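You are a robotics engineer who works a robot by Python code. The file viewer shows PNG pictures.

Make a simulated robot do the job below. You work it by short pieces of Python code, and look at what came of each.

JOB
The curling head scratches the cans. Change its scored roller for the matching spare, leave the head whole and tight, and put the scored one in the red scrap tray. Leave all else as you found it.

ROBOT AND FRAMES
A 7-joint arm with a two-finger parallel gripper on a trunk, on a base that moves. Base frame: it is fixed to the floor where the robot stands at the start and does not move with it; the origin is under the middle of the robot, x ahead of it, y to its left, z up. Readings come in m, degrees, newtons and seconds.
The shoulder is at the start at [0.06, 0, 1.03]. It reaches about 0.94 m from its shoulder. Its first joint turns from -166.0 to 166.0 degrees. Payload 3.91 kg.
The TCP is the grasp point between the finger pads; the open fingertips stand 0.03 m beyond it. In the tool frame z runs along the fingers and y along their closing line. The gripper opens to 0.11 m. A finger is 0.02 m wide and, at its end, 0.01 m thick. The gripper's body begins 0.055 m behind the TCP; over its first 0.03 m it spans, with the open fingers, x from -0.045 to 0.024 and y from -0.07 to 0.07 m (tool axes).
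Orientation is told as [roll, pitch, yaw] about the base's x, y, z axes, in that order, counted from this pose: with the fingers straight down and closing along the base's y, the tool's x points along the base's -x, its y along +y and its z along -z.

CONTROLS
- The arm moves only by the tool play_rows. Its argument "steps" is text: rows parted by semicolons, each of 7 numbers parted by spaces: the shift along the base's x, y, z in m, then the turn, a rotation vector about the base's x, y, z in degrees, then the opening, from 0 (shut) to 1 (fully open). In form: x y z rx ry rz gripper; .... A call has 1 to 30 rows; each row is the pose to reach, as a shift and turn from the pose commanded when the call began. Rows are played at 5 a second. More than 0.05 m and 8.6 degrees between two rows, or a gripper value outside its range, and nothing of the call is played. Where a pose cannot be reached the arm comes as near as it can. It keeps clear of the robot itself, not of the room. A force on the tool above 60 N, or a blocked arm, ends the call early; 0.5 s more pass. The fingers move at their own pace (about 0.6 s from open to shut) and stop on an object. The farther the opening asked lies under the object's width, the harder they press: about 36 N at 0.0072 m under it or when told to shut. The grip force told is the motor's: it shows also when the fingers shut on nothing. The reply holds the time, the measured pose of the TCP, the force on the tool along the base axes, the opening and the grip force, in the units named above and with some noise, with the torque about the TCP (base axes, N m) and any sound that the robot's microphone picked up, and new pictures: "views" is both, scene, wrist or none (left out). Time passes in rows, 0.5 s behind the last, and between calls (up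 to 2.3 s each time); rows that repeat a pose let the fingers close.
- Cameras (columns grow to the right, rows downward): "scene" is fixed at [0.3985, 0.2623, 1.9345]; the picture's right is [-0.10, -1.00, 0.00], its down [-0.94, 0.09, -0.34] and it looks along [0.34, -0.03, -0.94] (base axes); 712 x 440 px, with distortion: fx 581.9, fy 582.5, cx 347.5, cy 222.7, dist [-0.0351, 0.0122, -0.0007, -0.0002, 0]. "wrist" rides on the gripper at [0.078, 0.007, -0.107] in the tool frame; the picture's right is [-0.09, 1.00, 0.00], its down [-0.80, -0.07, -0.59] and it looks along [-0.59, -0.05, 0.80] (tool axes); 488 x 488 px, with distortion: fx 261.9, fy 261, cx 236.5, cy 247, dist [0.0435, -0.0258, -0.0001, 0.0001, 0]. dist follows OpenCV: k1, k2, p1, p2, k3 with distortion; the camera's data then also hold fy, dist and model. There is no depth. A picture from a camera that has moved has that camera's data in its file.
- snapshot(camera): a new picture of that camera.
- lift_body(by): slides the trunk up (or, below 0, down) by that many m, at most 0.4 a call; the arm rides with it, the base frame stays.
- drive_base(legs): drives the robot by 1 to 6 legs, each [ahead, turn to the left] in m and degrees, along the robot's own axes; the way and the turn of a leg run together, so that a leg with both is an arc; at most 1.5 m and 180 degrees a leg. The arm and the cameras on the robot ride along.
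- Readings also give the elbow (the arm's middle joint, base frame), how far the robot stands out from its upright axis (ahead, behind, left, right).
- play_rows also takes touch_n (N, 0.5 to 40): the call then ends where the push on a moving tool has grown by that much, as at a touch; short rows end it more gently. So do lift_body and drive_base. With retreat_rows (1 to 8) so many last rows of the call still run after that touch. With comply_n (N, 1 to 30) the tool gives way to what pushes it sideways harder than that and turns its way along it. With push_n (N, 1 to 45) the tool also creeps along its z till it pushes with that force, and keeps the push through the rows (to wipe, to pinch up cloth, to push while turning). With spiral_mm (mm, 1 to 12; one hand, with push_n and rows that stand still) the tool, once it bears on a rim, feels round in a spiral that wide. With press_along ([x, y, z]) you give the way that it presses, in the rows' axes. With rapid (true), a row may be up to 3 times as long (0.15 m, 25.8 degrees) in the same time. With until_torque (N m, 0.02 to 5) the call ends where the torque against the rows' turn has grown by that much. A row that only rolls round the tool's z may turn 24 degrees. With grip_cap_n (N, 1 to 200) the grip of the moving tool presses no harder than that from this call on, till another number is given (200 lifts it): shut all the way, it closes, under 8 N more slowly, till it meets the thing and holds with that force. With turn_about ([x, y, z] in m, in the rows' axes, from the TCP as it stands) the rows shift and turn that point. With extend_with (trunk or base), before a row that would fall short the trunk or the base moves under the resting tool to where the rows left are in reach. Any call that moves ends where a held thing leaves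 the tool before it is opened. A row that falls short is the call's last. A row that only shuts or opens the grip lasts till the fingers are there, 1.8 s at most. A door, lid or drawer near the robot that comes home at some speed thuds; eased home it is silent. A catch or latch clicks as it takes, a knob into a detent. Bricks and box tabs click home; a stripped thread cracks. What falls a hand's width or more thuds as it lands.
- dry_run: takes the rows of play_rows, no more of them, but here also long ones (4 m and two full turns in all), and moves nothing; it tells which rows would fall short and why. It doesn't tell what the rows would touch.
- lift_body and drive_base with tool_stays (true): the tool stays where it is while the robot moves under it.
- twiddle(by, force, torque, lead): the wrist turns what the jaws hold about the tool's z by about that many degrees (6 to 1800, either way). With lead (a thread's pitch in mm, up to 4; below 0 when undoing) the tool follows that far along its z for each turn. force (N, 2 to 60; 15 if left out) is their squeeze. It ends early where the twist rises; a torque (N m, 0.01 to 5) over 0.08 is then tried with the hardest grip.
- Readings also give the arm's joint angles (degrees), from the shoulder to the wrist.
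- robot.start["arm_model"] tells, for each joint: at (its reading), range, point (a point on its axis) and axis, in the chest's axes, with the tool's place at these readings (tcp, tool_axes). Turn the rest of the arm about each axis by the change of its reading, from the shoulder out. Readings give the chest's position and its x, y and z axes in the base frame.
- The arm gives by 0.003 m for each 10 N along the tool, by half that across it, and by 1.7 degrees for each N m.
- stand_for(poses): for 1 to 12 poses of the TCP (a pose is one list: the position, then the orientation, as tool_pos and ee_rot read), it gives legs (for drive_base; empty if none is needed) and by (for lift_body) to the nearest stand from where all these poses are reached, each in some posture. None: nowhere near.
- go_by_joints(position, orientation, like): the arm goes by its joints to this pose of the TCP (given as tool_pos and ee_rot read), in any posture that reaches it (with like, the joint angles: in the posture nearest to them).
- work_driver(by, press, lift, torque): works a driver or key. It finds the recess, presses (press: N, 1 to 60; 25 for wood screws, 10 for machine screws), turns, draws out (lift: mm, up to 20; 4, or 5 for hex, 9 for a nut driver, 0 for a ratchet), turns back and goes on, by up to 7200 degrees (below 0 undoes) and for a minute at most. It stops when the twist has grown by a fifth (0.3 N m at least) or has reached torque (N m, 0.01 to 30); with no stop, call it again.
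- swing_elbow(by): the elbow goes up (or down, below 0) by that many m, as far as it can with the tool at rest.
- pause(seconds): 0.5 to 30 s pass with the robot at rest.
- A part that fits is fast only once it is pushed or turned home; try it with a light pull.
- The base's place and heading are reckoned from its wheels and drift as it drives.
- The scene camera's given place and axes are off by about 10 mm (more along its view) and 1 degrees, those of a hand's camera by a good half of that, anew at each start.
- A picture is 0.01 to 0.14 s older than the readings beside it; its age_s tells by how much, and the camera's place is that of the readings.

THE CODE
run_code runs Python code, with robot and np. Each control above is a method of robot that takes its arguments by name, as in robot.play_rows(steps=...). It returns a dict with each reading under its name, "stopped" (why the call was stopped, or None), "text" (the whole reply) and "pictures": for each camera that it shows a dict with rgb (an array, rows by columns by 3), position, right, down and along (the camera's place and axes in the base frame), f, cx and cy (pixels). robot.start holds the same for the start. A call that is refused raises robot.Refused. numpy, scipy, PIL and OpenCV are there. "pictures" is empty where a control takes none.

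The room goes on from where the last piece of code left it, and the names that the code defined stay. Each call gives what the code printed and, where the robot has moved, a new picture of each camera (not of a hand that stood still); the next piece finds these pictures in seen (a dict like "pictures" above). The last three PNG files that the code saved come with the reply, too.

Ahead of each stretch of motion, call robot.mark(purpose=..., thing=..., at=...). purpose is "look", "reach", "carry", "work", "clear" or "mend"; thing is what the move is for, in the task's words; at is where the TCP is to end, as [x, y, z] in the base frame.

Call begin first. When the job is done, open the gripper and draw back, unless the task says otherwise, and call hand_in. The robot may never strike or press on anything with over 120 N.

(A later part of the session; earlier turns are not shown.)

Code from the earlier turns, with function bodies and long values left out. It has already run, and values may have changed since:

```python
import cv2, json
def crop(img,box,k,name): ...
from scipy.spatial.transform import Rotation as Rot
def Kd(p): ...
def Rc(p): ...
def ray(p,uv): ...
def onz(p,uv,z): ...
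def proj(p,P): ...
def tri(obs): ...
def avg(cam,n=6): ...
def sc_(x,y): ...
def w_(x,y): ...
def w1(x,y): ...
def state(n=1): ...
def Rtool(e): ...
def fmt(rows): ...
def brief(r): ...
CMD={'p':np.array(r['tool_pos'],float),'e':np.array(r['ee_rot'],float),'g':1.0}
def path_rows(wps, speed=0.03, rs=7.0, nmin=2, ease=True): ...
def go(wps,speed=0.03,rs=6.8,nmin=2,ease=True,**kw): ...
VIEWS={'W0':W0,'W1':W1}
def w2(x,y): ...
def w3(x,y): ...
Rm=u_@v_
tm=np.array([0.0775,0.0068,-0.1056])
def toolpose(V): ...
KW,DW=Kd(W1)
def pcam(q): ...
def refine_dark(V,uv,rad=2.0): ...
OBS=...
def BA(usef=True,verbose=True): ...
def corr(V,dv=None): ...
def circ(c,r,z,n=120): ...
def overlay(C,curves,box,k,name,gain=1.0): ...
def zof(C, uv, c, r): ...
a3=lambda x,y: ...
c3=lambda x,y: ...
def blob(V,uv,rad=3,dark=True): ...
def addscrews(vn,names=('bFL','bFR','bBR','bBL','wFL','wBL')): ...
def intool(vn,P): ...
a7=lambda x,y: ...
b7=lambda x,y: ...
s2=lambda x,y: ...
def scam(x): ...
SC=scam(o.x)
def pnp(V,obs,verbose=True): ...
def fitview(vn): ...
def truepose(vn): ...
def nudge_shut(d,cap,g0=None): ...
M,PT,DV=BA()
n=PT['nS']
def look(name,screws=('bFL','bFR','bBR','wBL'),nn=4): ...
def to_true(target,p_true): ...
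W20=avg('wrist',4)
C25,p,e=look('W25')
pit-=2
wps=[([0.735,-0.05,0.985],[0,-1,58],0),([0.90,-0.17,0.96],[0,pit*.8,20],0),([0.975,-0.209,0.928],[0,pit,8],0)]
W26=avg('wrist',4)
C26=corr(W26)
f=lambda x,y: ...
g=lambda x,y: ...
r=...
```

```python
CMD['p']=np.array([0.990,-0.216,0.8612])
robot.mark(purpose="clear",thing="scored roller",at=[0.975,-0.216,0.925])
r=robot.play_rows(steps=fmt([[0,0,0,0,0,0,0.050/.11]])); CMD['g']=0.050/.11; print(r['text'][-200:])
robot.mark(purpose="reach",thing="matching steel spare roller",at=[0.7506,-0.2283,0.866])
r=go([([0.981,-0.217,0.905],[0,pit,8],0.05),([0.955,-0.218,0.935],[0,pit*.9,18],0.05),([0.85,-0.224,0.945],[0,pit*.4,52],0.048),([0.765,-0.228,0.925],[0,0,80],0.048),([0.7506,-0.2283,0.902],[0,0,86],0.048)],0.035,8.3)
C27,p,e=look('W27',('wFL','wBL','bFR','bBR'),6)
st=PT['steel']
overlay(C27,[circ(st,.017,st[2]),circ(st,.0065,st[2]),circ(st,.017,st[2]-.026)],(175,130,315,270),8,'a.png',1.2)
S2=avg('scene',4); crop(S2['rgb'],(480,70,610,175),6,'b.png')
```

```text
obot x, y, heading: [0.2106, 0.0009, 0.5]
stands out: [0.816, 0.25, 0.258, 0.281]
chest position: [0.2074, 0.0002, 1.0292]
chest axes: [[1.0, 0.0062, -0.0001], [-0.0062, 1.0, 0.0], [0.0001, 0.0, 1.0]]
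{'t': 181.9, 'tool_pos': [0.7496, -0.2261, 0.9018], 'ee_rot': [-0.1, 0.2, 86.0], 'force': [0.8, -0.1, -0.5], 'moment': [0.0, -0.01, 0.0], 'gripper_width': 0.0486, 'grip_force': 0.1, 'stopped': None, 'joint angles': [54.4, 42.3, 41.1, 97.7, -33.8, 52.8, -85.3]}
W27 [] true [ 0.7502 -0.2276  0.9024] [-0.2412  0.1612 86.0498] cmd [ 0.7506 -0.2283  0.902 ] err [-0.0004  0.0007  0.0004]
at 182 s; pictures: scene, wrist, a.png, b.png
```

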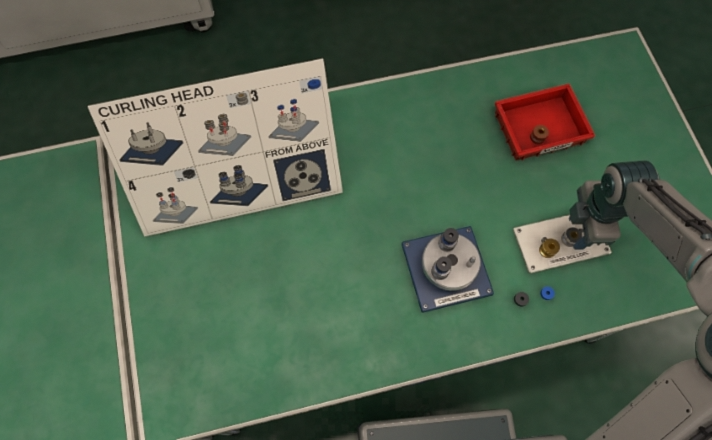

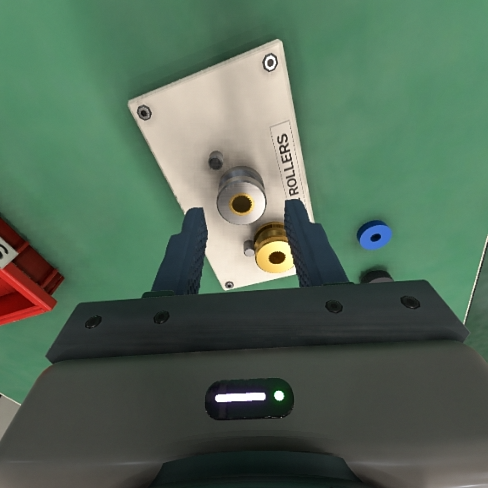

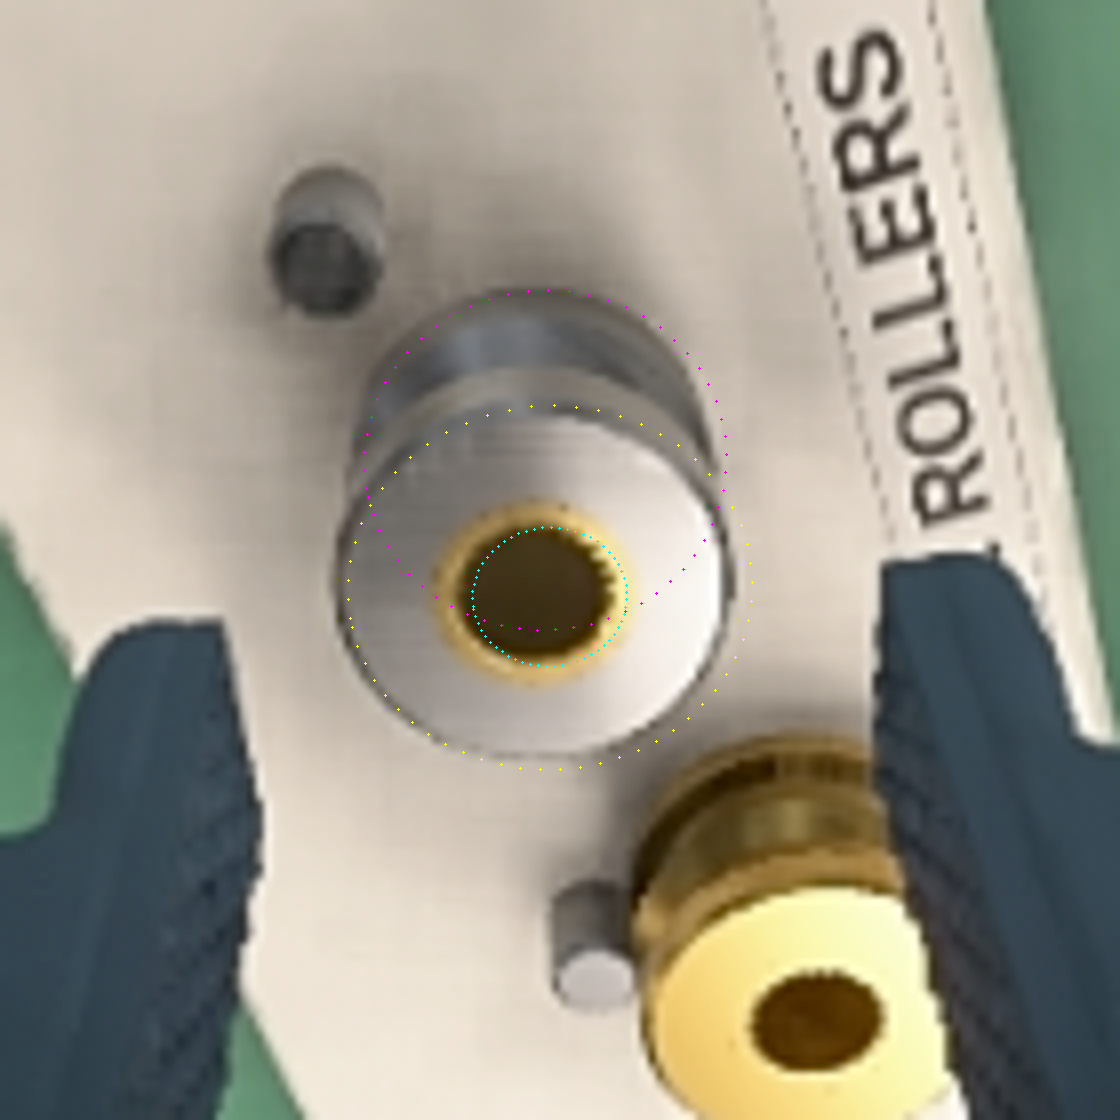

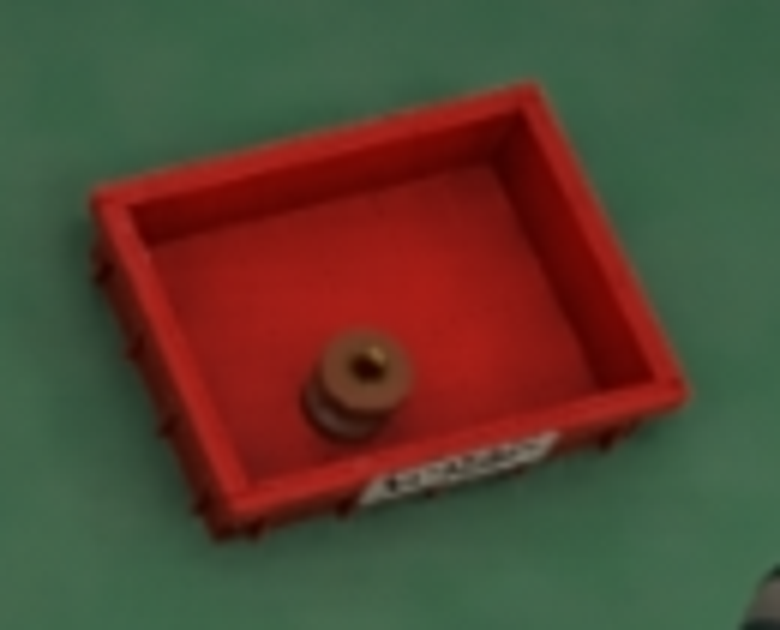

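```python
uv=(175+535/8-.5,130+592/8-.5); X=onz(C27,uv,st[2]); print(X, 'peg',onz(C27,(175+324/8-.5,130+268/8-.5),.8408))
print('spacer',onz(C27,blob(VIEWS['W27'],(375,238),6),.827))
t=to_true([X[0],X[1],0.8655],p)
r=go([([t[0],t[1],t[2]+0.018],[0,0,86],0.046),(t,[0,0,86],0.042)],0.012)
C28,p,e=look('W28',(),5)
uv=blob(VIEWS['W28'],(245,235),10); X2=onz(C28,uv,st[2]); print(uv,X2,X2-p, 'scored in hand',blob(VIEWS['W25'],(245,235),10))
overlay(C28,[circ(X2,.017,st[2]),circ(X2,.0065,st[2]),circ(X2,.017,st[2]-.026)],(185,150,305,290),8,'a.png',1.2)
```

```text
[ 0.7518 -0.2291  0.8553] peg [ 0.7654 -0.254   0.8408]
spacer [ 0.6456 -0.1638  0.827 ]
{'t': 183.1, 'tool_pos': [0.7511, -0.2285, 0.8641], 'ee_rot': [0.3, 0.1, 86.0], 'force': [-0.5, -0.3, -0.4], 'moment': [0.02, 0.02, 0.01], 'gripper_width': 0.0418, 'grip_force': 0.1, 'stopped': None, 'joint angles': [52.5, 45.9, 38.5, 97.7, -36.0, 49.8, -83.9]}
W28 [] true [ 0.7515 -0.2285  0.8655] [ 0.3286 -0.0168 85.9346] cmd [ 0.7521 -0.2298  0.8651] err [-0.0007  0.0013  0.0004]
(np.float64(243.9490999385603), np.float64(238.2305742047031)) [ 0.7523 -0.227   0.8553] [ 0.0008  0.0015 -0.0102] scored in hand (np.float64(244.07626310808018), np.float64(236.37269567121726))
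at 183 s; pictures: scene, wrist, a.png
```

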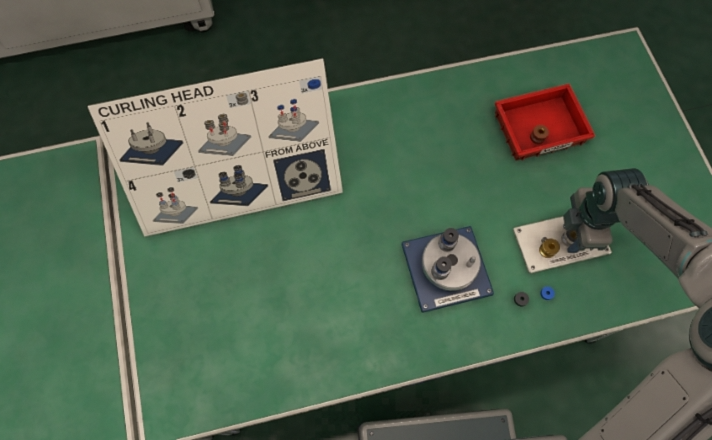

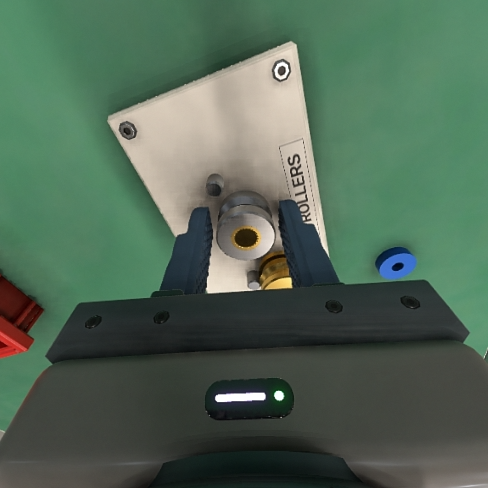

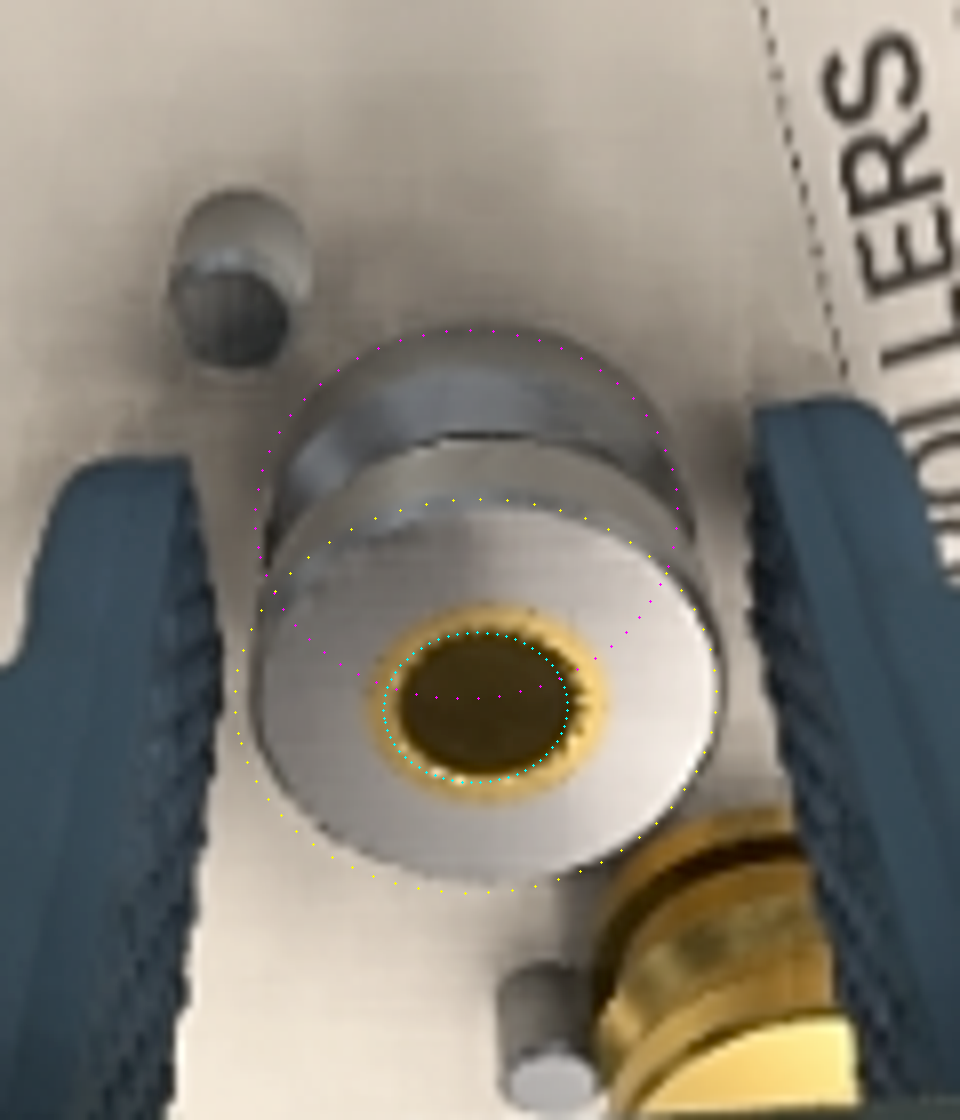

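```python
r=nudge_shut([0,0,0],24)
C29,p29,e29=look('W29',(),4)
robot.mark(purpose="carry",thing="matching steel spare roller",at=[0.6995,0.0,0.917])
c=CMD['p']
r=go([([c[0],c[1],0.905],[0,0,86],0),([0.738,-0.18,0.96],[0,0,82],0),([0.708,-0.04,0.982],[0,0,70],0),([0.7,-0.005,0.977],[0,0,68],0),([0.6995,-0.002,0.967],[0,0,68],0)],0.03)
C30,p,e=look('W30',nn=6)
overlay(C30,[circ(n,.006,.882),circ(n,.006,.905),circ(n,.003,.922)],(195,150,295,275),10,'a.png',1.2)
overlay(C29,[],(195,150,295,275),10,'b.png',1.2)
```

```text
{'t': 184.1, 'tool_pos': [0.7511, -0.2282, 0.8642], 'ee_rot': [0.0, 0.0, 86.1], 'force': [-0.5, 0.8, 0.6], 'moment': [-0.01, 0.0, -0.02], 'gripper_width': 0.0328, 'grip_force': 21.1, 'stopped': None, 'joint angles': [52.6, 45.7, 38.5, 98.0, -36.1, 49.3, -83.8]}
W29 [] true [ 0.7515 -0.2294  0.8656] [-0.0164  0.0718 85.9923] cmd [ 0.7521 -0.2298  0.8651] err [-0.0006  0.0004  0.0005]
{'t': 187.2, 'tool_pos': [0.6989, 0.0002, 0.9672], 'ee_rot': [-0.2, 0.0, 68.0], 'force': [0.3, -0.4, -1.3], 'moment': [0.0, 0.01, -0.02], 'gripper_width': 0.0328, 'grip_force': 21.8, 'stopped': None, 'joint angles': [38.3, 22.9, 45.9, 115.4, -21.4, 50.1, -48.2]}
pnp [-0.0004 -0.0007 -0.0013] [-0.0118  0.0484 -0.1092] 12.110668607677926 tool [0.6989 0.0007 0.9682]
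W30 ['bFL', 'bFR', 'bBR', 'wBL'] true [0.6989 0.0007 0.9682] [-0.1453  0.0247 67.8763] cmd [ 0.6995 -0.002   0.967 ] err [-0.0006  0.0027  0.0012]
at 187 s; pictures: scene, wrist, a.png, b.png
```

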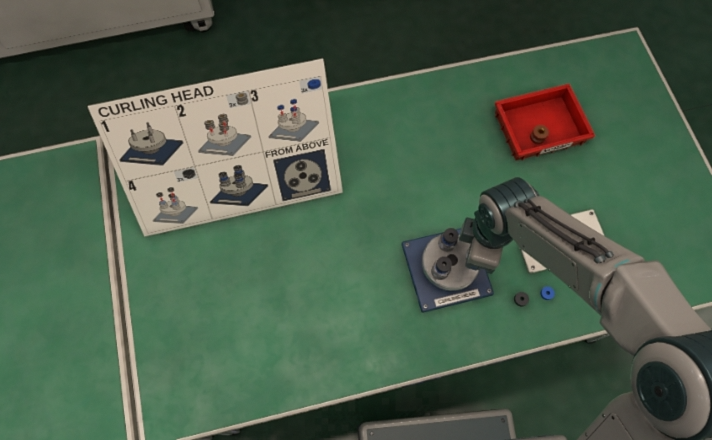

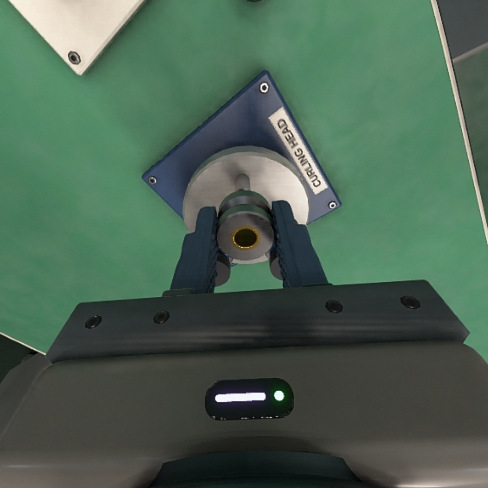

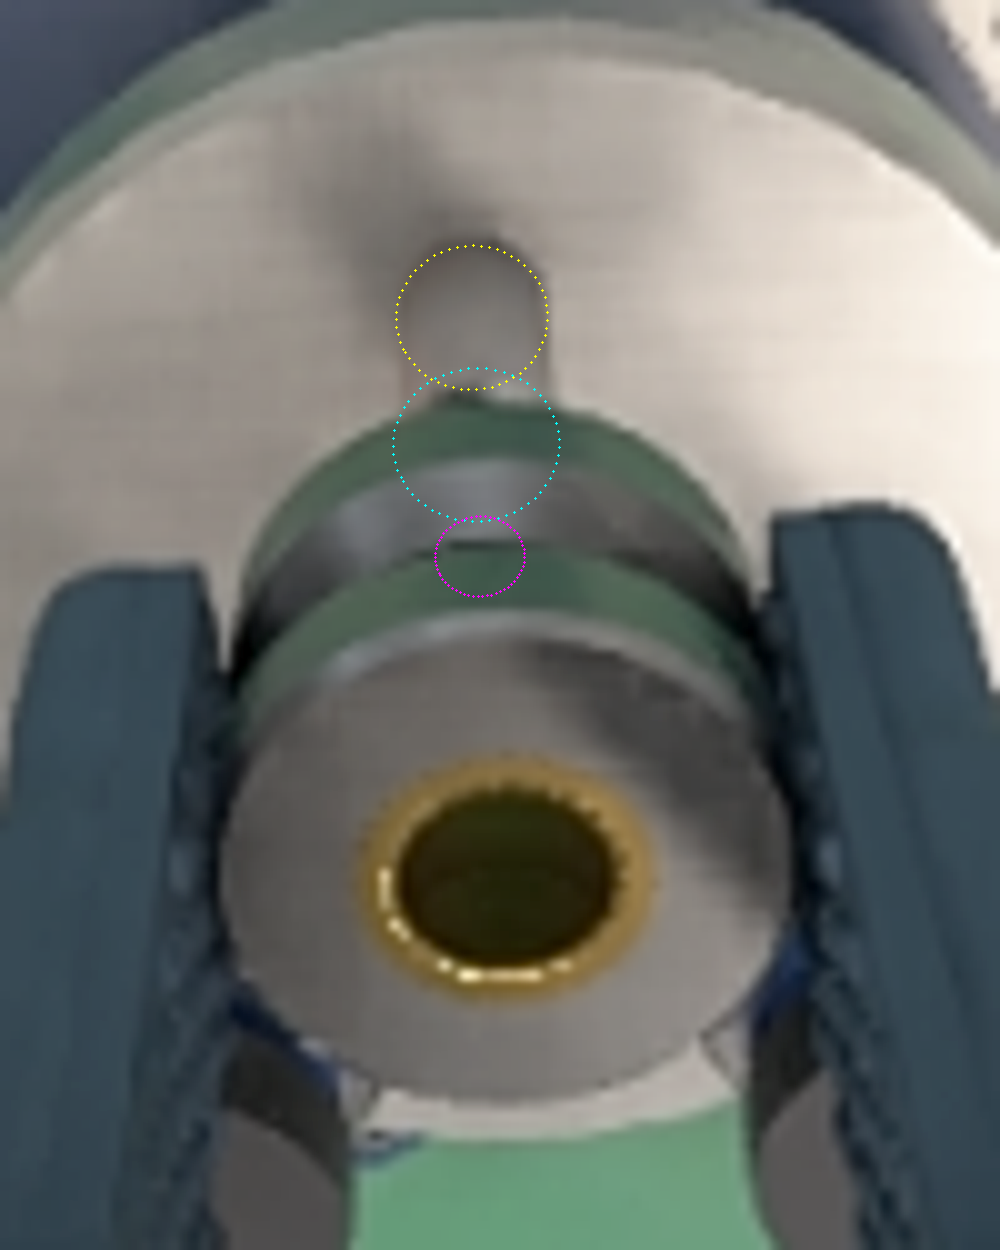

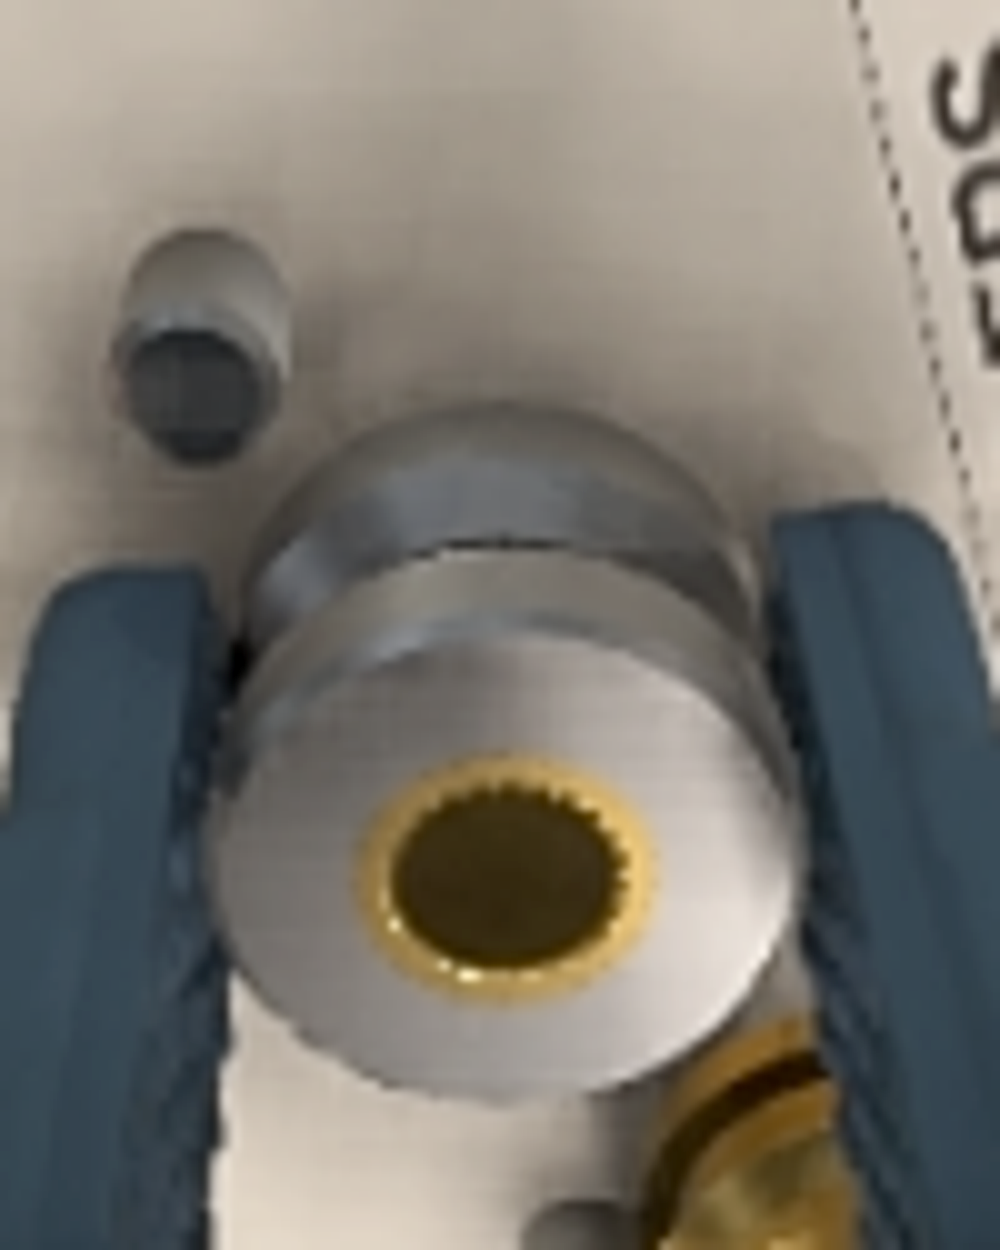

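```python
OBS['steel']['W27']=(175+535/8-.5,130+592/8-.5); OBS['steel']['W28']=(185+487/8-.5,150+703/8-.5)
OBS['brass']['W27']=(175+817/8-.5,130+1021/8-.5); OBS['peg1']['W27']=(175+596/8-.5,130+979/8-.5)
OBS['wFR']={'W27':blob(VIEWS['W27'],(270,62),4),'W28':blob(VIEWS['W28'],(282,70),5),'W7':b7(1312,1176)}
OBS['wBR']={'W27':blob(VIEWS['W27'],(144,112),4),'W28':blob(VIEWS['W28'],(127,130),4.5)}
OBS['wBL']['W27']=blob(VIEWS['W27'],(229,285),2.5)
OBS['peg2']={'W27':(175+324/8-.5,130+268/8-.5),'W28':(185+232/8-.5,150+319/8-.5)}
for v in ('W22','W24','W25','W30'): addscrews(v,('bFL','bFR','bBR','wBL'))
OBS['stud']={'W16':(195+531/11-.5,150+652/11-.5),'W17':(195+499/10-.5,160+707/10-.5),'W22':(195+550/11-.5,150+792/11-.5),'W24':(195+463/9-.5,170+728/9-.5)}
addscrews('W17',('bFL','bFR','bBR','wBL'))
M,PT,DV=BA(); n=PT['nS']
print('steel in tool W28',intool('W28',PT['steel'])[0])
def inhand(uv,z):
    R=Rm@Rot.from_rotvec(M[3:]).as_matrix(); t=tm+M[:3]
    q=cv2.undistortPoints(np.array([[uv]],float),KW,DW)[0,0]; v=R@np.array([q[0],q[1],1]); return t+v*(z-t[2])/v[2]
uvS=(195+508/10-.5,150+877/10-.5); uvO=(185+423/7-.5,130+735/7-.5)
for z in(.008,.009,.010,.011): print(z,inhand(uvS,z),inhand(uvO,z))
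print('scored',intool('W24',np.array([n[0],n[1],.908]))[0], truepose('W30'))
```

```text
W22 bFL [337.7062 214.9155] [0.0633 0.5416]
W22 bFR [266.9083  90.9584] [-0.3397  1.1457]
W22 bBR [146.5121 188.2738] [0.1792 1.467 ]
W22 wBL [60.4113 56.9755] [-0.2924  2.1679]
W24 bFL [348.345  229.7143] [0.2918 1.9445]
W24 bFR [270.431   93.9542] [0.489  2.7451]
W24 bBR [136.0008 202.0624] [0.0978 2.1474]
W24 wBL [33.0282 56.4602] [-0.0589  2.904 ]
W25 bFL [330.2182 202.9355] [ 0.4039 -0.384 ]
W25 bFR [263.148   86.5222] [ 0.2776 -0.9149]
W25 bBR [152.468  177.9479] [ 0.1977 -0.4153]
W25 wBL [75.8069 56.0615] [-0.5234 -0.6467]
W30 bFL [331.9461 203.8841] [0.2662 1.3977]
W30 bFR [263.7782  86.0814] [-0.0488  1.2282]
W30 bBR [151.944  178.8452] [-0.2641  1.5738]
W30 wBL [73.558 55.76 ] [-1.0755  2.1539]
W17 bFL [339.7657 219.2584] [0.1063 0.724 ]
W17 bFR [267.1025  93.3366] [-0.201  1.319]
W17 bBR [143.693 193.037] [-0.3018  1.0779]
W17 wBL [53.0762 58.9749] [-0.5912  1.7525]
cost 123.54885563950778 205 mount [ 0.0065 -0.0037 -0.0063] [-0.4701 -0.2258  0.2904] sd [0.0004 0.0003 0.0011] [0.0813 0.0794 0.076 ] finger [0.0098 0.0302]
bFL [0.6365 0.086  0.8334] [0.0003 0.0004 0.0012]
bFR [ 0.6571 -0.0436  0.8334] [0.0002 0.0002 0.0012]
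bBR [ 0.7868 -0.0229  0.8332] [0.0002 0.0002 0.0011]
bBL [0.7659 0.1068 0.8333] [0.0003 0.0004 0.0012]
wFL [ 0.6978 -0.1411  0.8306] [0.0002 0.0003 0.0011]
wBL [ 0.7786 -0.1282  0.8306] [0.0003 0.0003 0.0011]
nS [0.6996 0.0002 0.9313] [0.0002 0.0003 0.0011]
nF [0.7454 0.037  0.9315] [0.0003 0.0003 0.0011]
nL [0.6904 0.058  0.9311] [0.0003 0.0003 0.0011]
brass [ 0.7312 -0.1778  0.8555] [0.0003 0.0003 0.0011]
steel [ 0.7514 -0.2284  0.8555] [0.0003 0.0004 0.0011]
peg1 [ 0.7532 -0.1732  0.8391] [0.0003 0.0003 0.0011]
wFR [ 0.7232 -0.3009  0.8294] [0.0004 0.0004 0.0012]
wBR [ 0.804  -0.2883  0.8317] [0.0016 0.0007 0.0042]
peg2 [ 0.7653 -0.253   0.8399] [0.0006 0.0012 0.0032]
stud [0.6995 0.     0.9228] [0.0005 0.0011 0.0021]
W0 [0.001  0.0003 0.0006] [ 0.144  -0.0481 -0.0581]
W1 [-0.0001  0.0003  0.0001] [ 0.0311 -0.0212  0.0699]
W12 [0.0003 0.0002 0.    ] [-0.0046 -0.0264  0.0048]
W13 [0.0006 0.0001 0.0005] [-0.0058 -0.059   0.0547]
W14 [0.0004 0.0001 0.0006] [-0.0085 -0.0547 -0.0152]
W16 [ 0.0008  0.0005 -0.0003] [ 0.0598 -0.0495  0.0086]
W17 [-0.0003 -0.0003 -0.0004] [ 0.001   0.0253 -0.0429]
W2 [-0.0005 -0.0001  0.0005] [ 0.002   0.0135 -0.0555]
W22 [-0.0002 -0.0004 -0.0001] [-0.0129  0.0418 -0.1238]
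W24 [-0.0003 -0.0009 -0.0008] [-0.0347  0.0241  0.0148]
W25 [ 0.0004  0.0005 -0.    ] [ 0.0561 -0.0419 -0.0122]
W27 [-0.0005  0.0007  0.0004] [0.0341 0.0375 0.0181]
W28 [ 0.     -0.0004 -0.0004] [ 0.0021 -0.0178  0.0574]
W3 [ 0.0001 -0.0005  0.0005] [-0.0384 -0.0143  0.0781]
W30 [-0.0003 -0.0005 -0.001 ] [-0.0195  0.0463 -0.0792]
W4 [-0.      0.0002  0.0002] [0.0016 0.0272 0.0095]
W5 [ 0.0002 -0.0004  0.    ] [-0.0629 -0.0008 -0.018 ]
W6 [-0.0008  0.      0.0004] [0.     0.0662 0.0081]
W7 [ 0.0002  0.0003 -0.0001] [ 0.0444 -0.0084  0.0367]
W8 [0.0002 0.0004 0.    ] [ 0.0619 -0.0293 -0.0235]
W9 [-0.0003  0.     -0.0001] [0.0376 0.0363 0.0328]
steel in tool W28 [-0.0005  0.0001  0.0096]
0.008 [0.0007 0.0001 0.008 ] [0.0025 0.     0.008 ]
0.009 [-0.      0.0001  0.009 ] [ 0.0018 -0.      0.009 ]
0.01 [-0.0007  0.      0.01  ] [ 0.0012 -0.      0.01  ]
0.011 [-0.0014  0.      0.011 ] [ 0.0005 -0.0001  0.011 ]
scored [0.0009 0.     0.0102] (array([0.699 , 0.0009, 0.9686]), array([-0.1501,  0.0311, 67.9063]))
at 187 s; pictures: none, as the robot has not moved
```

```python
c=CMD['p'].copy()
r=go([(c+[0.0004,-0.0005,-0.006],CMD['e'],0),(c+[0.0004,-0.0004,-0.023],CMD['e'],0)],0.005,ease=False,touch_n=5)
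C31,p,e=look('W31',nn=5)
print('axis err',p[:2]+np.array([0.00015,0.0004])-n[:2])
overlay(C31,[circ(n,.003,.922)],(195,150,295,275),9,'a.png',1.4)
```

```text
{'t': 188.6, 'tool_pos': [0.6996, 0.0001, 0.9441], 'ee_rot': [-0.1, 0.0, 68.0], 'force': [-0.7, 0.2, -1.0], 'moment': [0.01, -0.01, -0.01], 'gripper_width': 0.0328, 'grip_force': 21.5, 'stopped': None, 'joint angles': [36.6, 25.2, 44.0, 116.7, -23.8, 47.1, -46.3]}
pnp [-0.0001  0.0002 -0.0004] [0.0228 0.0158 0.0379] 2.0942315502097855 tool [ 0.6993 -0.0001  0.9444]
W31 ['bFL', 'bFR', 'bBR', 'wBL'] true [ 0.6993 -0.0001  0.9444] [-0.0955 -0.0791 67.9211] cmd [ 0.6999 -0.0024  0.944 ] err [-0.0006  0.0023  0.0004]
axis err [-0.0002  0.0001]
at 189 s; pictures: scene, wrist, a.png
```

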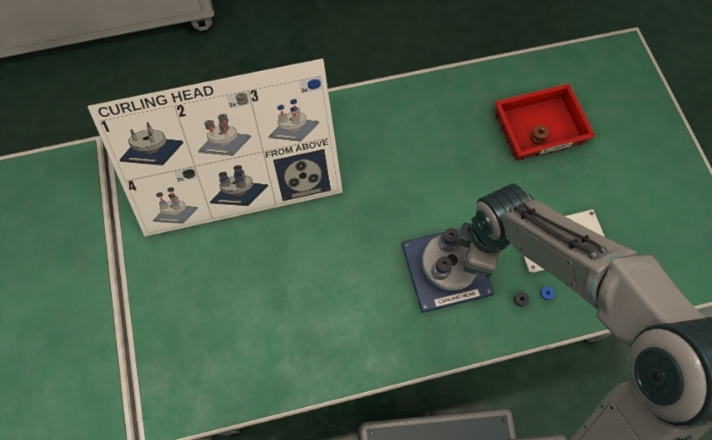

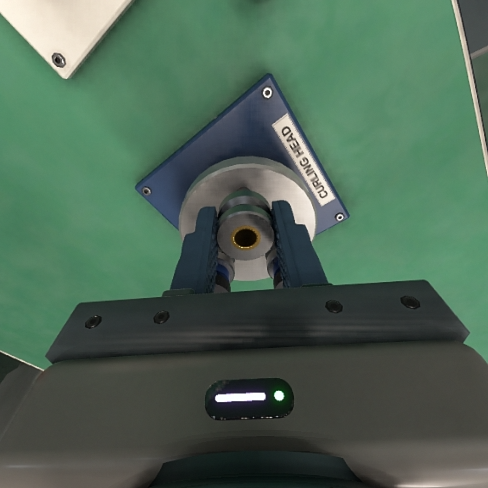

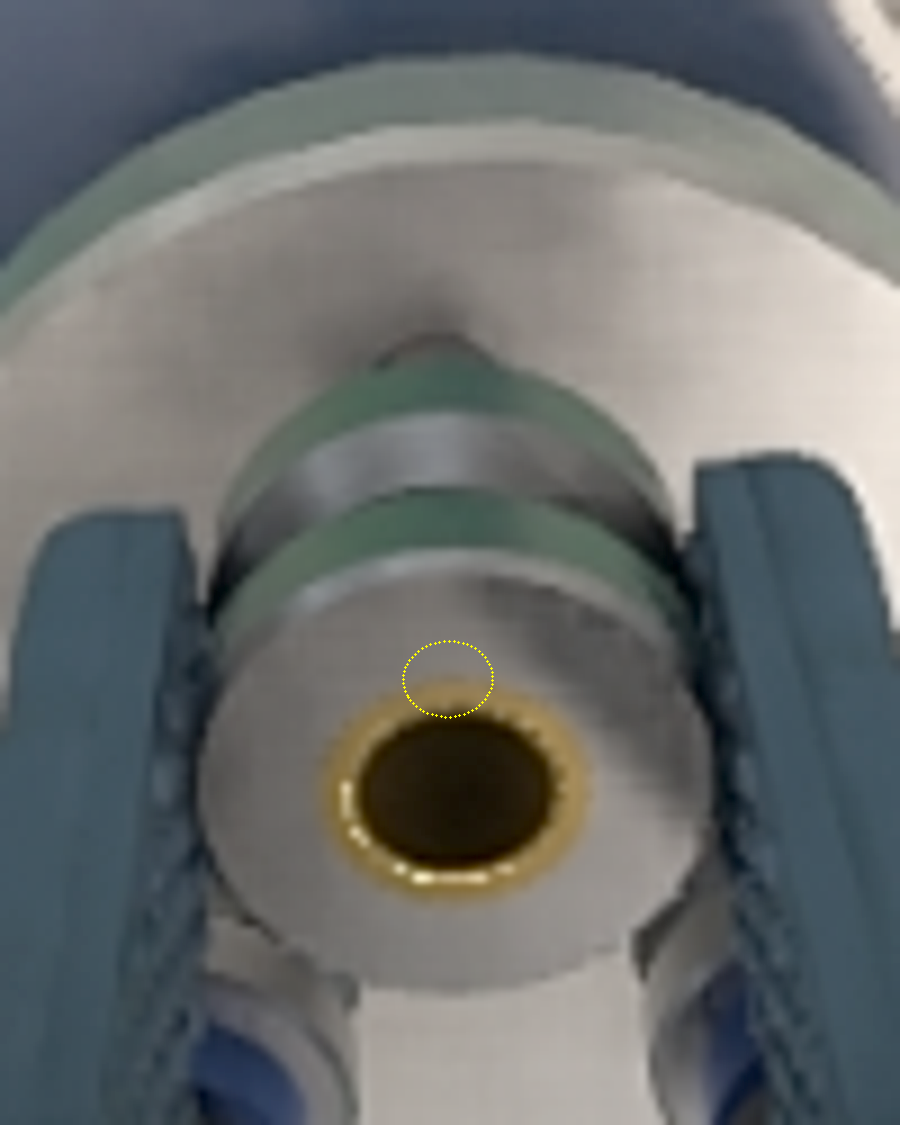

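```python
c=CMD['p'].copy()
r=go([(c+[0.0002,0.0003,-0.032],CMD['e'],0)],0.004,ease=False,touch_n=8)
print(r['text'])
C32,p,e=look('W32',nn=5)
print('axis err',p[:2]+np.array([0.00015,0.0004])-n[:2])
overlay(C32,[circ(n,.003,.9225),circ(n,.0165,.908)],(195,170,295,290),9,'a.png',1.3)
```

```text
{'t': 191.2, 'tool_pos': [0.7001, 0.0011, 0.9152], 'ee_rot': [-0.1, 0.1, 68.0], 'force': [-0.4, -0.8, 0.6], 'moment': [-0.06, -0.02, 0.01], 'gripper_width': 0.0328, 'grip_force': 21.1, 'stopped': "stopped in row 9: the force on the tool changed by as much as was asked; the commanded pose now lies on the row's line, as far along as the tool got", 'joint angles': [35.1, 28.6, 42.6, 118.0, -28.2, 43.7, -42.7]}
t: 191.2
tool_pos: [0.7001, 0.0011, 0.9152]
ee_rot: [-0.1, 0.1, 68.0]
force: [-0.4, -0.8, 0.6]
moment: [-0.06, -0.02, 0.01]
gripper_width: 0.0328
grip_force: 21.1
joint angles: [35.1, 28.6, 42.6, 118.0, -28.2, 43.7, -42.7]
elbow: [0.4506, -0.0994, 1.3508]
joints allow a turn about the tool's z of: [300.0, -160.0]
trunk travel left (down, up): [-0.476, 0.134]
robot x, y, heading: [0.2106, 0.0009, 0.5]
stands out: [0.553, 0.25, 0.258, 0.258]
chest position: [0.2077, 0.0008, 1.0307]
chest axes: [[1.0, 0.0061, 0.0], [-0.0061, 1.0, 0.0], [0.0, 0.0, 1.0]]
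stopped in row 9: the force on the tool changed by as much as was asked; the commanded pose now lies on the row's line, as far along as the tool got
pnp [0.0004 0.0008 0.    ] [ 0.0505 -0.     -0.0188] 3.043275677217063 tool [0.6994 0.0001 0.9164]
W32 ['bFL', 'bFR', 'bBR', 'wBL'] true [0.6994 0.0001 0.9164] [-0.0869  0.     67.9961] cmd [0.7001 0.0011 0.9152] err [-0.0007 -0.001   0.0012]
axis err [-0.0001  0.0003]
at 191 s; pictures: scene, wrist, a.png
```

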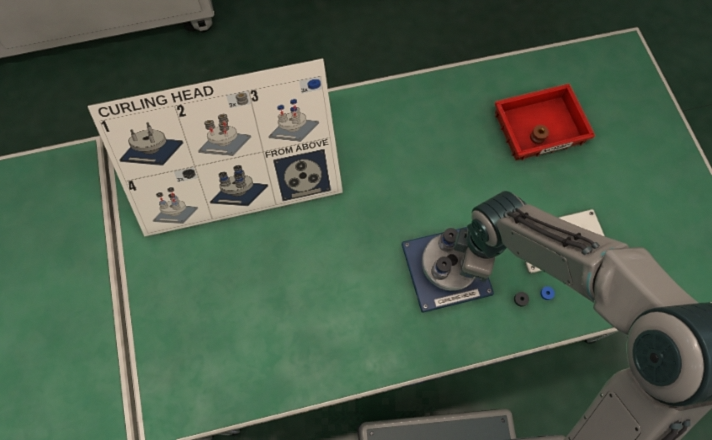

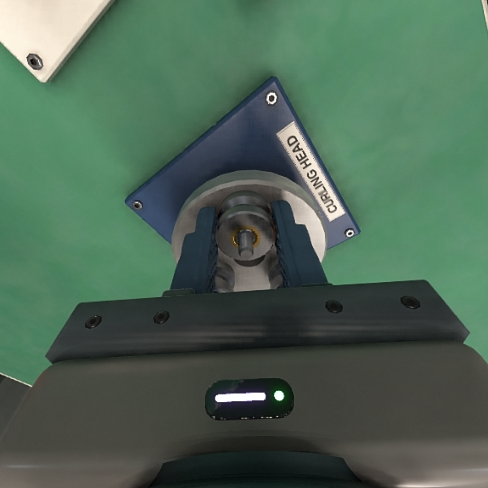

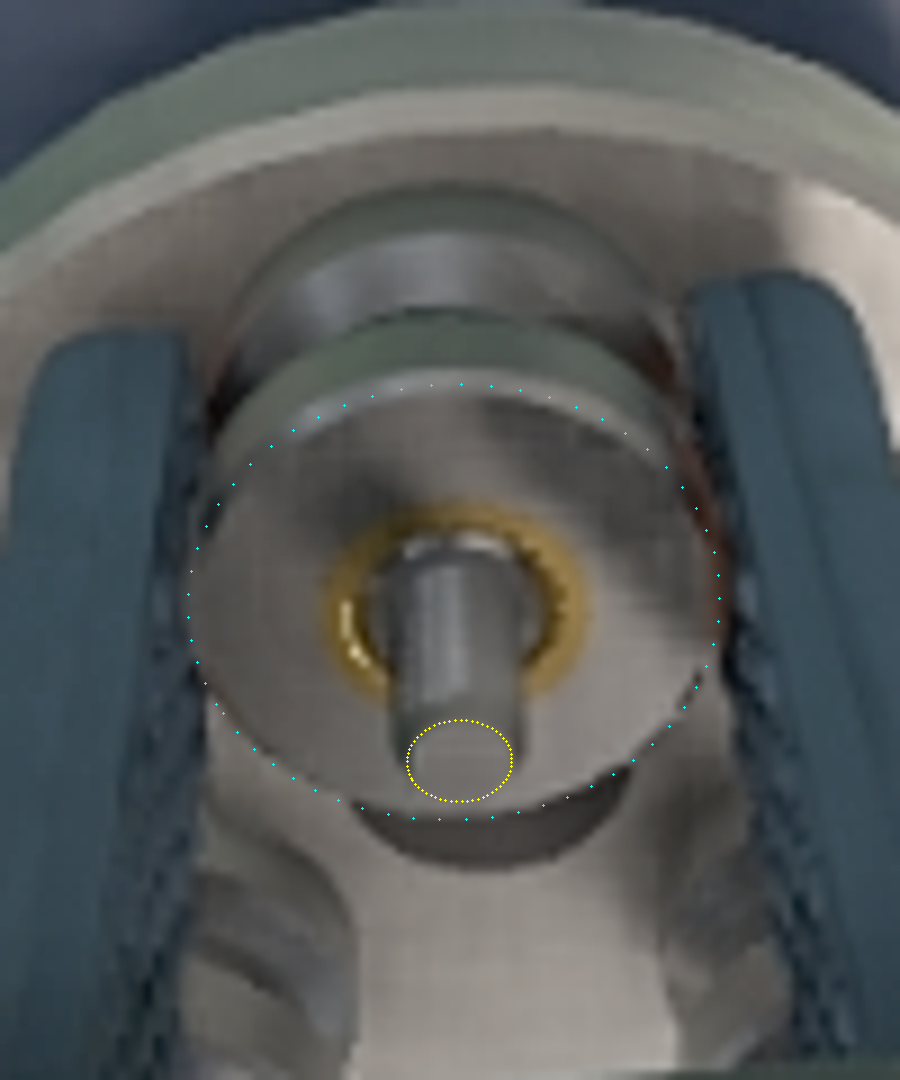

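```python
CMD['p']=np.array([0.7001,-0.0021,0.9157])
robot.mark(purpose="clear",thing="matching steel spare roller",at=[0.6995,0.0,0.965])
r=robot.play_rows(steps=fmt([[0,0,0,0,0,0,0.045/.11]])); CMD['g']=0.045/.11
robot.mark(purpose="reach",thing="blue spacer",at=[0.645,-0.164,0.851])
r=go([([0.7,-0.002,0.96],[0,0,68],0.045),([0.69,-0.03,0.974],[0,0,68],0.043),([0.66,-0.11,0.955],[0,0,68],0.04),([0.646,-0.16,0.90],[0,0,68],0.038),([0.6445,-0.165,0.868],[0,0,68],0.038)],0.03)
C33,p,e=look('W33',(),5)
uv=blob(VIEWS['W33'],proj(C33,[0.6452,-0.1638,0.827])[0],8); X=onz(C33,uv,.827); print(uv,X)
overlay(C33,[circ(X,.013,.827),circ(X,.004,.827)],(195,150,295,275),8,'a.png',1.4)
```

```text
{'t': 194.6, 'tool_pos': [0.6443, -0.1641, 0.8651], 'ee_rot': [0.1, -0.1, 68.0], 'force': [-0.4, 0.9, -0.9], 'moment': [-0.01, -0.03, 0.0], 'gripper_width': 0.038, 'grip_force': 0.2, 'stopped': None, 'joint angles': [54.1, 31.3, 36.0, 123.3, -32.1, 34.9, -62.7]}
W33 [] true [ 0.6458 -0.1651  0.8652] [ 0.0546 -0.1688 68.169 ] cmd [ 0.6445 -0.165   0.868 ] err [ 0.0013 -0.0001 -0.0028]
(np.float64(246.69408328957584), np.float64(212.78307582111353)) [ 0.6446 -0.1634  0.827 ]
at 195 s; pictures: scene, wrist, a.png
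```

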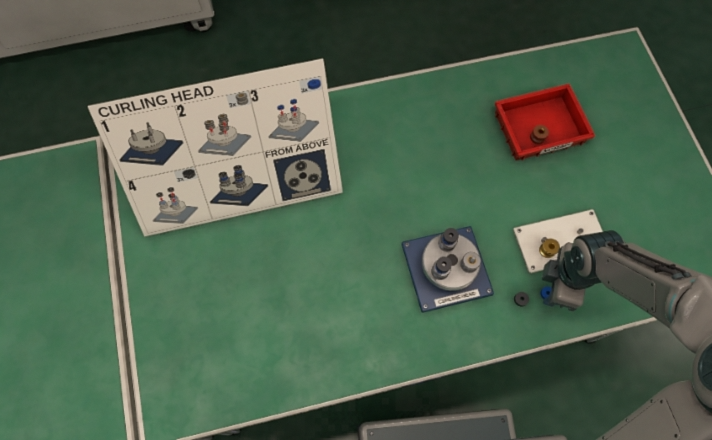

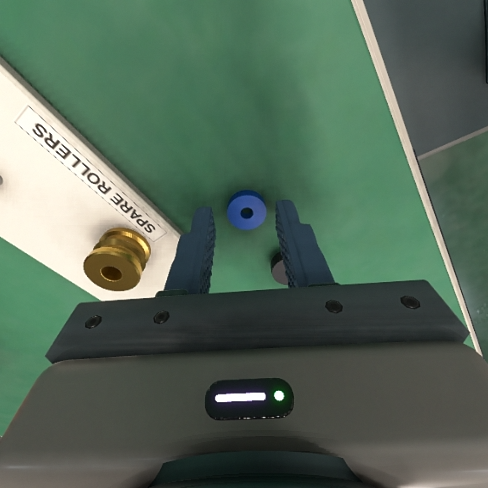

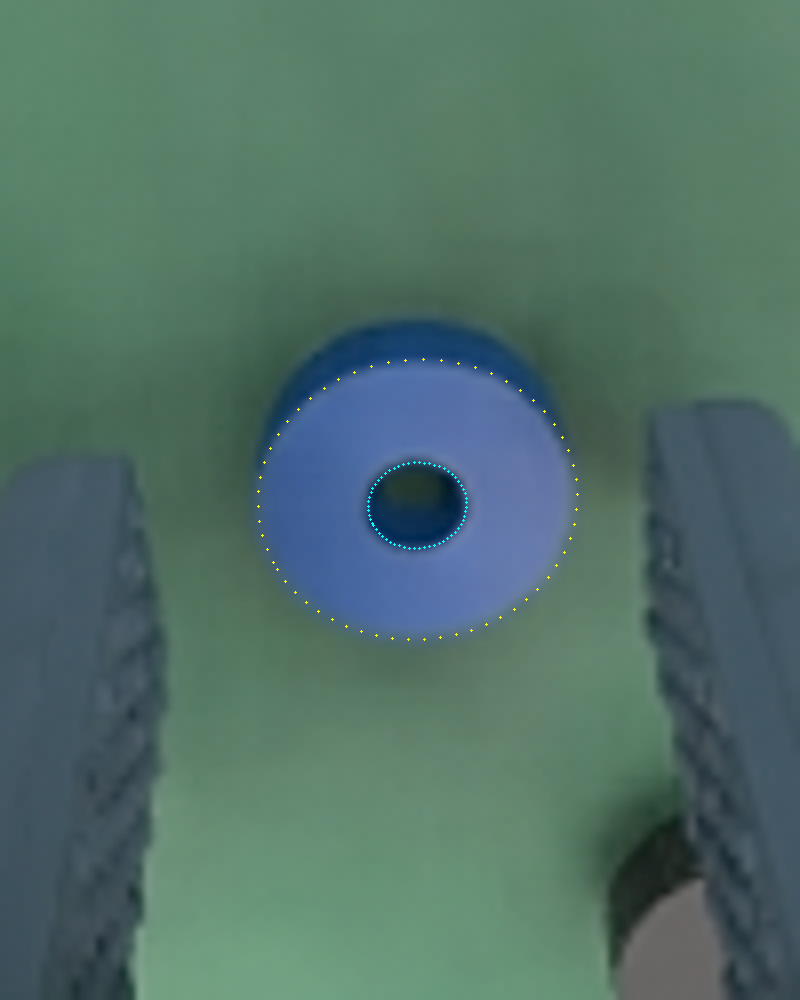

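```python
CMD['p']=CMD['p']+[0,0,-0.003]
r=go([(CMD['p']+[-0.0012,0.001,-0.0145],CMD['e'],0.033)],0.006,touch_n=5)
C34,p,e=look('W34',(),4); uv=blob(VIEWS['W34'],(245,224),8); print(uv,inhand(uv,p[2]-.8265))
if abs(uv[0]-244.7)<2.5 and abs(uv[1]-224.1)<3:
    r=nudge_shut([0,0,0],20)
    C35,p,e=look('W35',(),4); uv=blob(VIEWS['W35'],(245,224),8); print(uv,inhand(uv,p[2]-.8265))
    print('before',blob(W20,(245,224),8),inhand(blob(W20,(245,224),8),0.0239))
    overlay(C35,[],(195,160,295,270),8,'a.png',1.3)
```

```text
{'t': 196.3, 'tool_pos': [0.6437, -0.1643, 0.8524], 'ee_rot': [0.1, -0.1, 68.0], 'force': [0.0, 0.0, -0.5], 'moment': [0.0, 0.0, 0.0], 'gripper_width': 0.0332, 'grip_force': 0.0, 'stopped': None, 'joint angles': [52.8, 32.5, 34.4, 123.9, -33.5, 33.1, -61.4]}
W34 [] true [ 0.6432 -0.1642  0.8525] [ 0.0912 -0.0803 67.9826] cmd [ 0.6433 -0.164   0.8505] err [-0.0001 -0.0002  0.002 ]
(np.float64(243.546871577828), np.float64(222.65648013332182)) [-0.0008 -0.0006  0.026 ]
{'t': 197.1, 'tool_pos': [0.6432, -0.1632, 0.8538], 'ee_rot': [0.1, -0.1, 68.0], 'force': [-0.7, -0.3, -0.6], 'moment': [0.02, 0.0, -0.02], 'gripper_width': 0.0254, 'grip_force': 17.6, 'stopped': None, 'joint angles': [52.9, 32.4, 34.5, 123.9, -33.4, 33.2, -61.5]}
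W35 [] true [ 0.6431 -0.1642  0.8546] [ 0.0559 -0.1321 68.0301] cmd [ 0.6433 -0.164   0.8505] err [-0.0002 -0.0002  0.0041]
(np.float64(244.67604997556322), np.float64(221.6398598326457)) [-0.0014  0.0001  0.0281]
before (np.float64(244.73979658307334), np.float64(224.1192174541485)) [-0.0007  0.0001  0.0239]
at 197 s; pictures: scene, wrist, a.png
```

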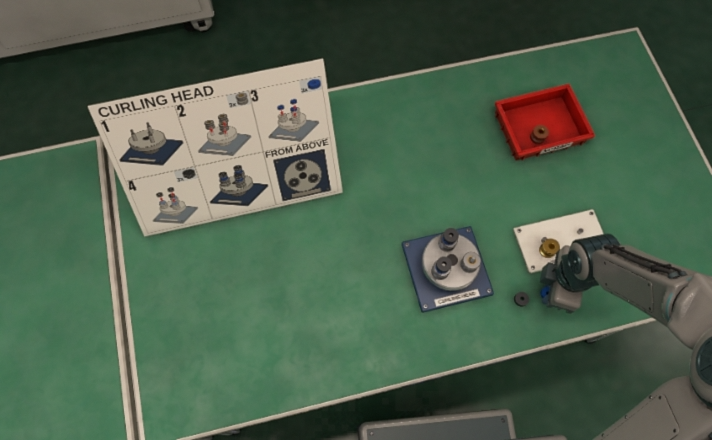

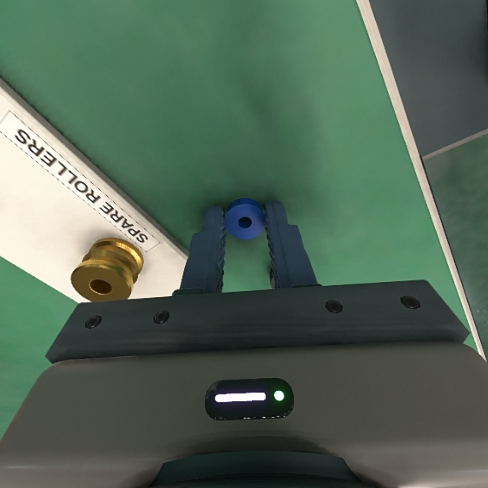

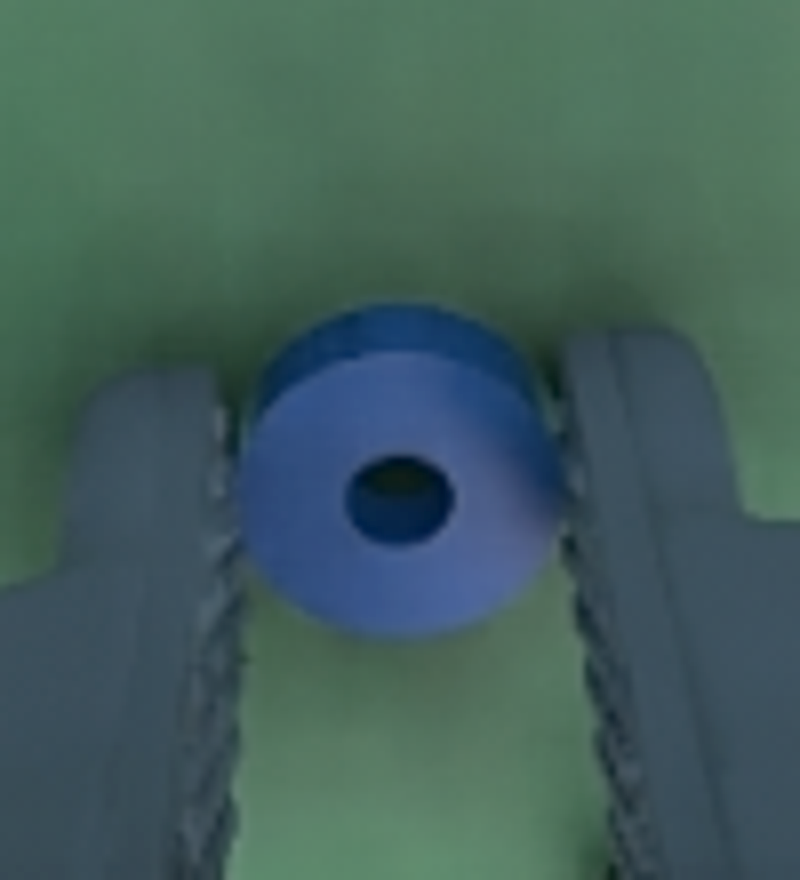

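```python
CMD['p']=CMD['p']+[0,0,0.003]
robot.mark(purpose="carry",thing="blue spacer",at=[0.6995,0.0,0.943])
r=go([(CMD['p']+[0,0,0.018],CMD['e'],0)],0.01)
W36=avg('wrist',4); uv2=blob(W36,(245,222),8); print(uv,uv2)
if not r['stopped'] and np.linalg.norm(np.array(uv2)-uv)<0.7:
    r=go([([0.646,-0.158,0.91],[0,0,68],0),([0.66,-0.11,0.96],[0,0,68],0),([0.69,-0.03,0.978],[0,0,68],0),([0.6985,-0.005,0.974],[0,0,68],0),([0.6995,-0.002,0.965],[0,0,68],0)],0.027)
    C37,p,e=look('W37',nn=6); uv=blob(VIEWS['W37'],(245,222),8); print(uv)
    overlay(C37,[circ(n,.003,.9225),circ(n,.0165,.908)],(195,150,295,260),10,'a.png',1.3)
    overlay(C37,[],(195,150,295,260),10,'b.png',1.3)
```

```text
{'t': 198.1, 'tool_pos': [0.6447, -0.1631, 0.8711], 'ee_rot': [0.0, -0.1, 68.0], 'force': [1.0, -0.1, 0.2], 'moment': [0.0, 0.04, -0.02], 'gripper_width': 0.0254, 'grip_force': 17.9, 'stopped': None, 'joint angles': [54.6, 30.2, 36.6, 123.6, -31.0, 35.5, -63.5]}
(np.float64(244.67604997556322), np.float64(221.6398598326457)) (np.float64(244.88135947448993), np.float64(223.91147267939468))
at 198 s; pictures: scene, wrist
```

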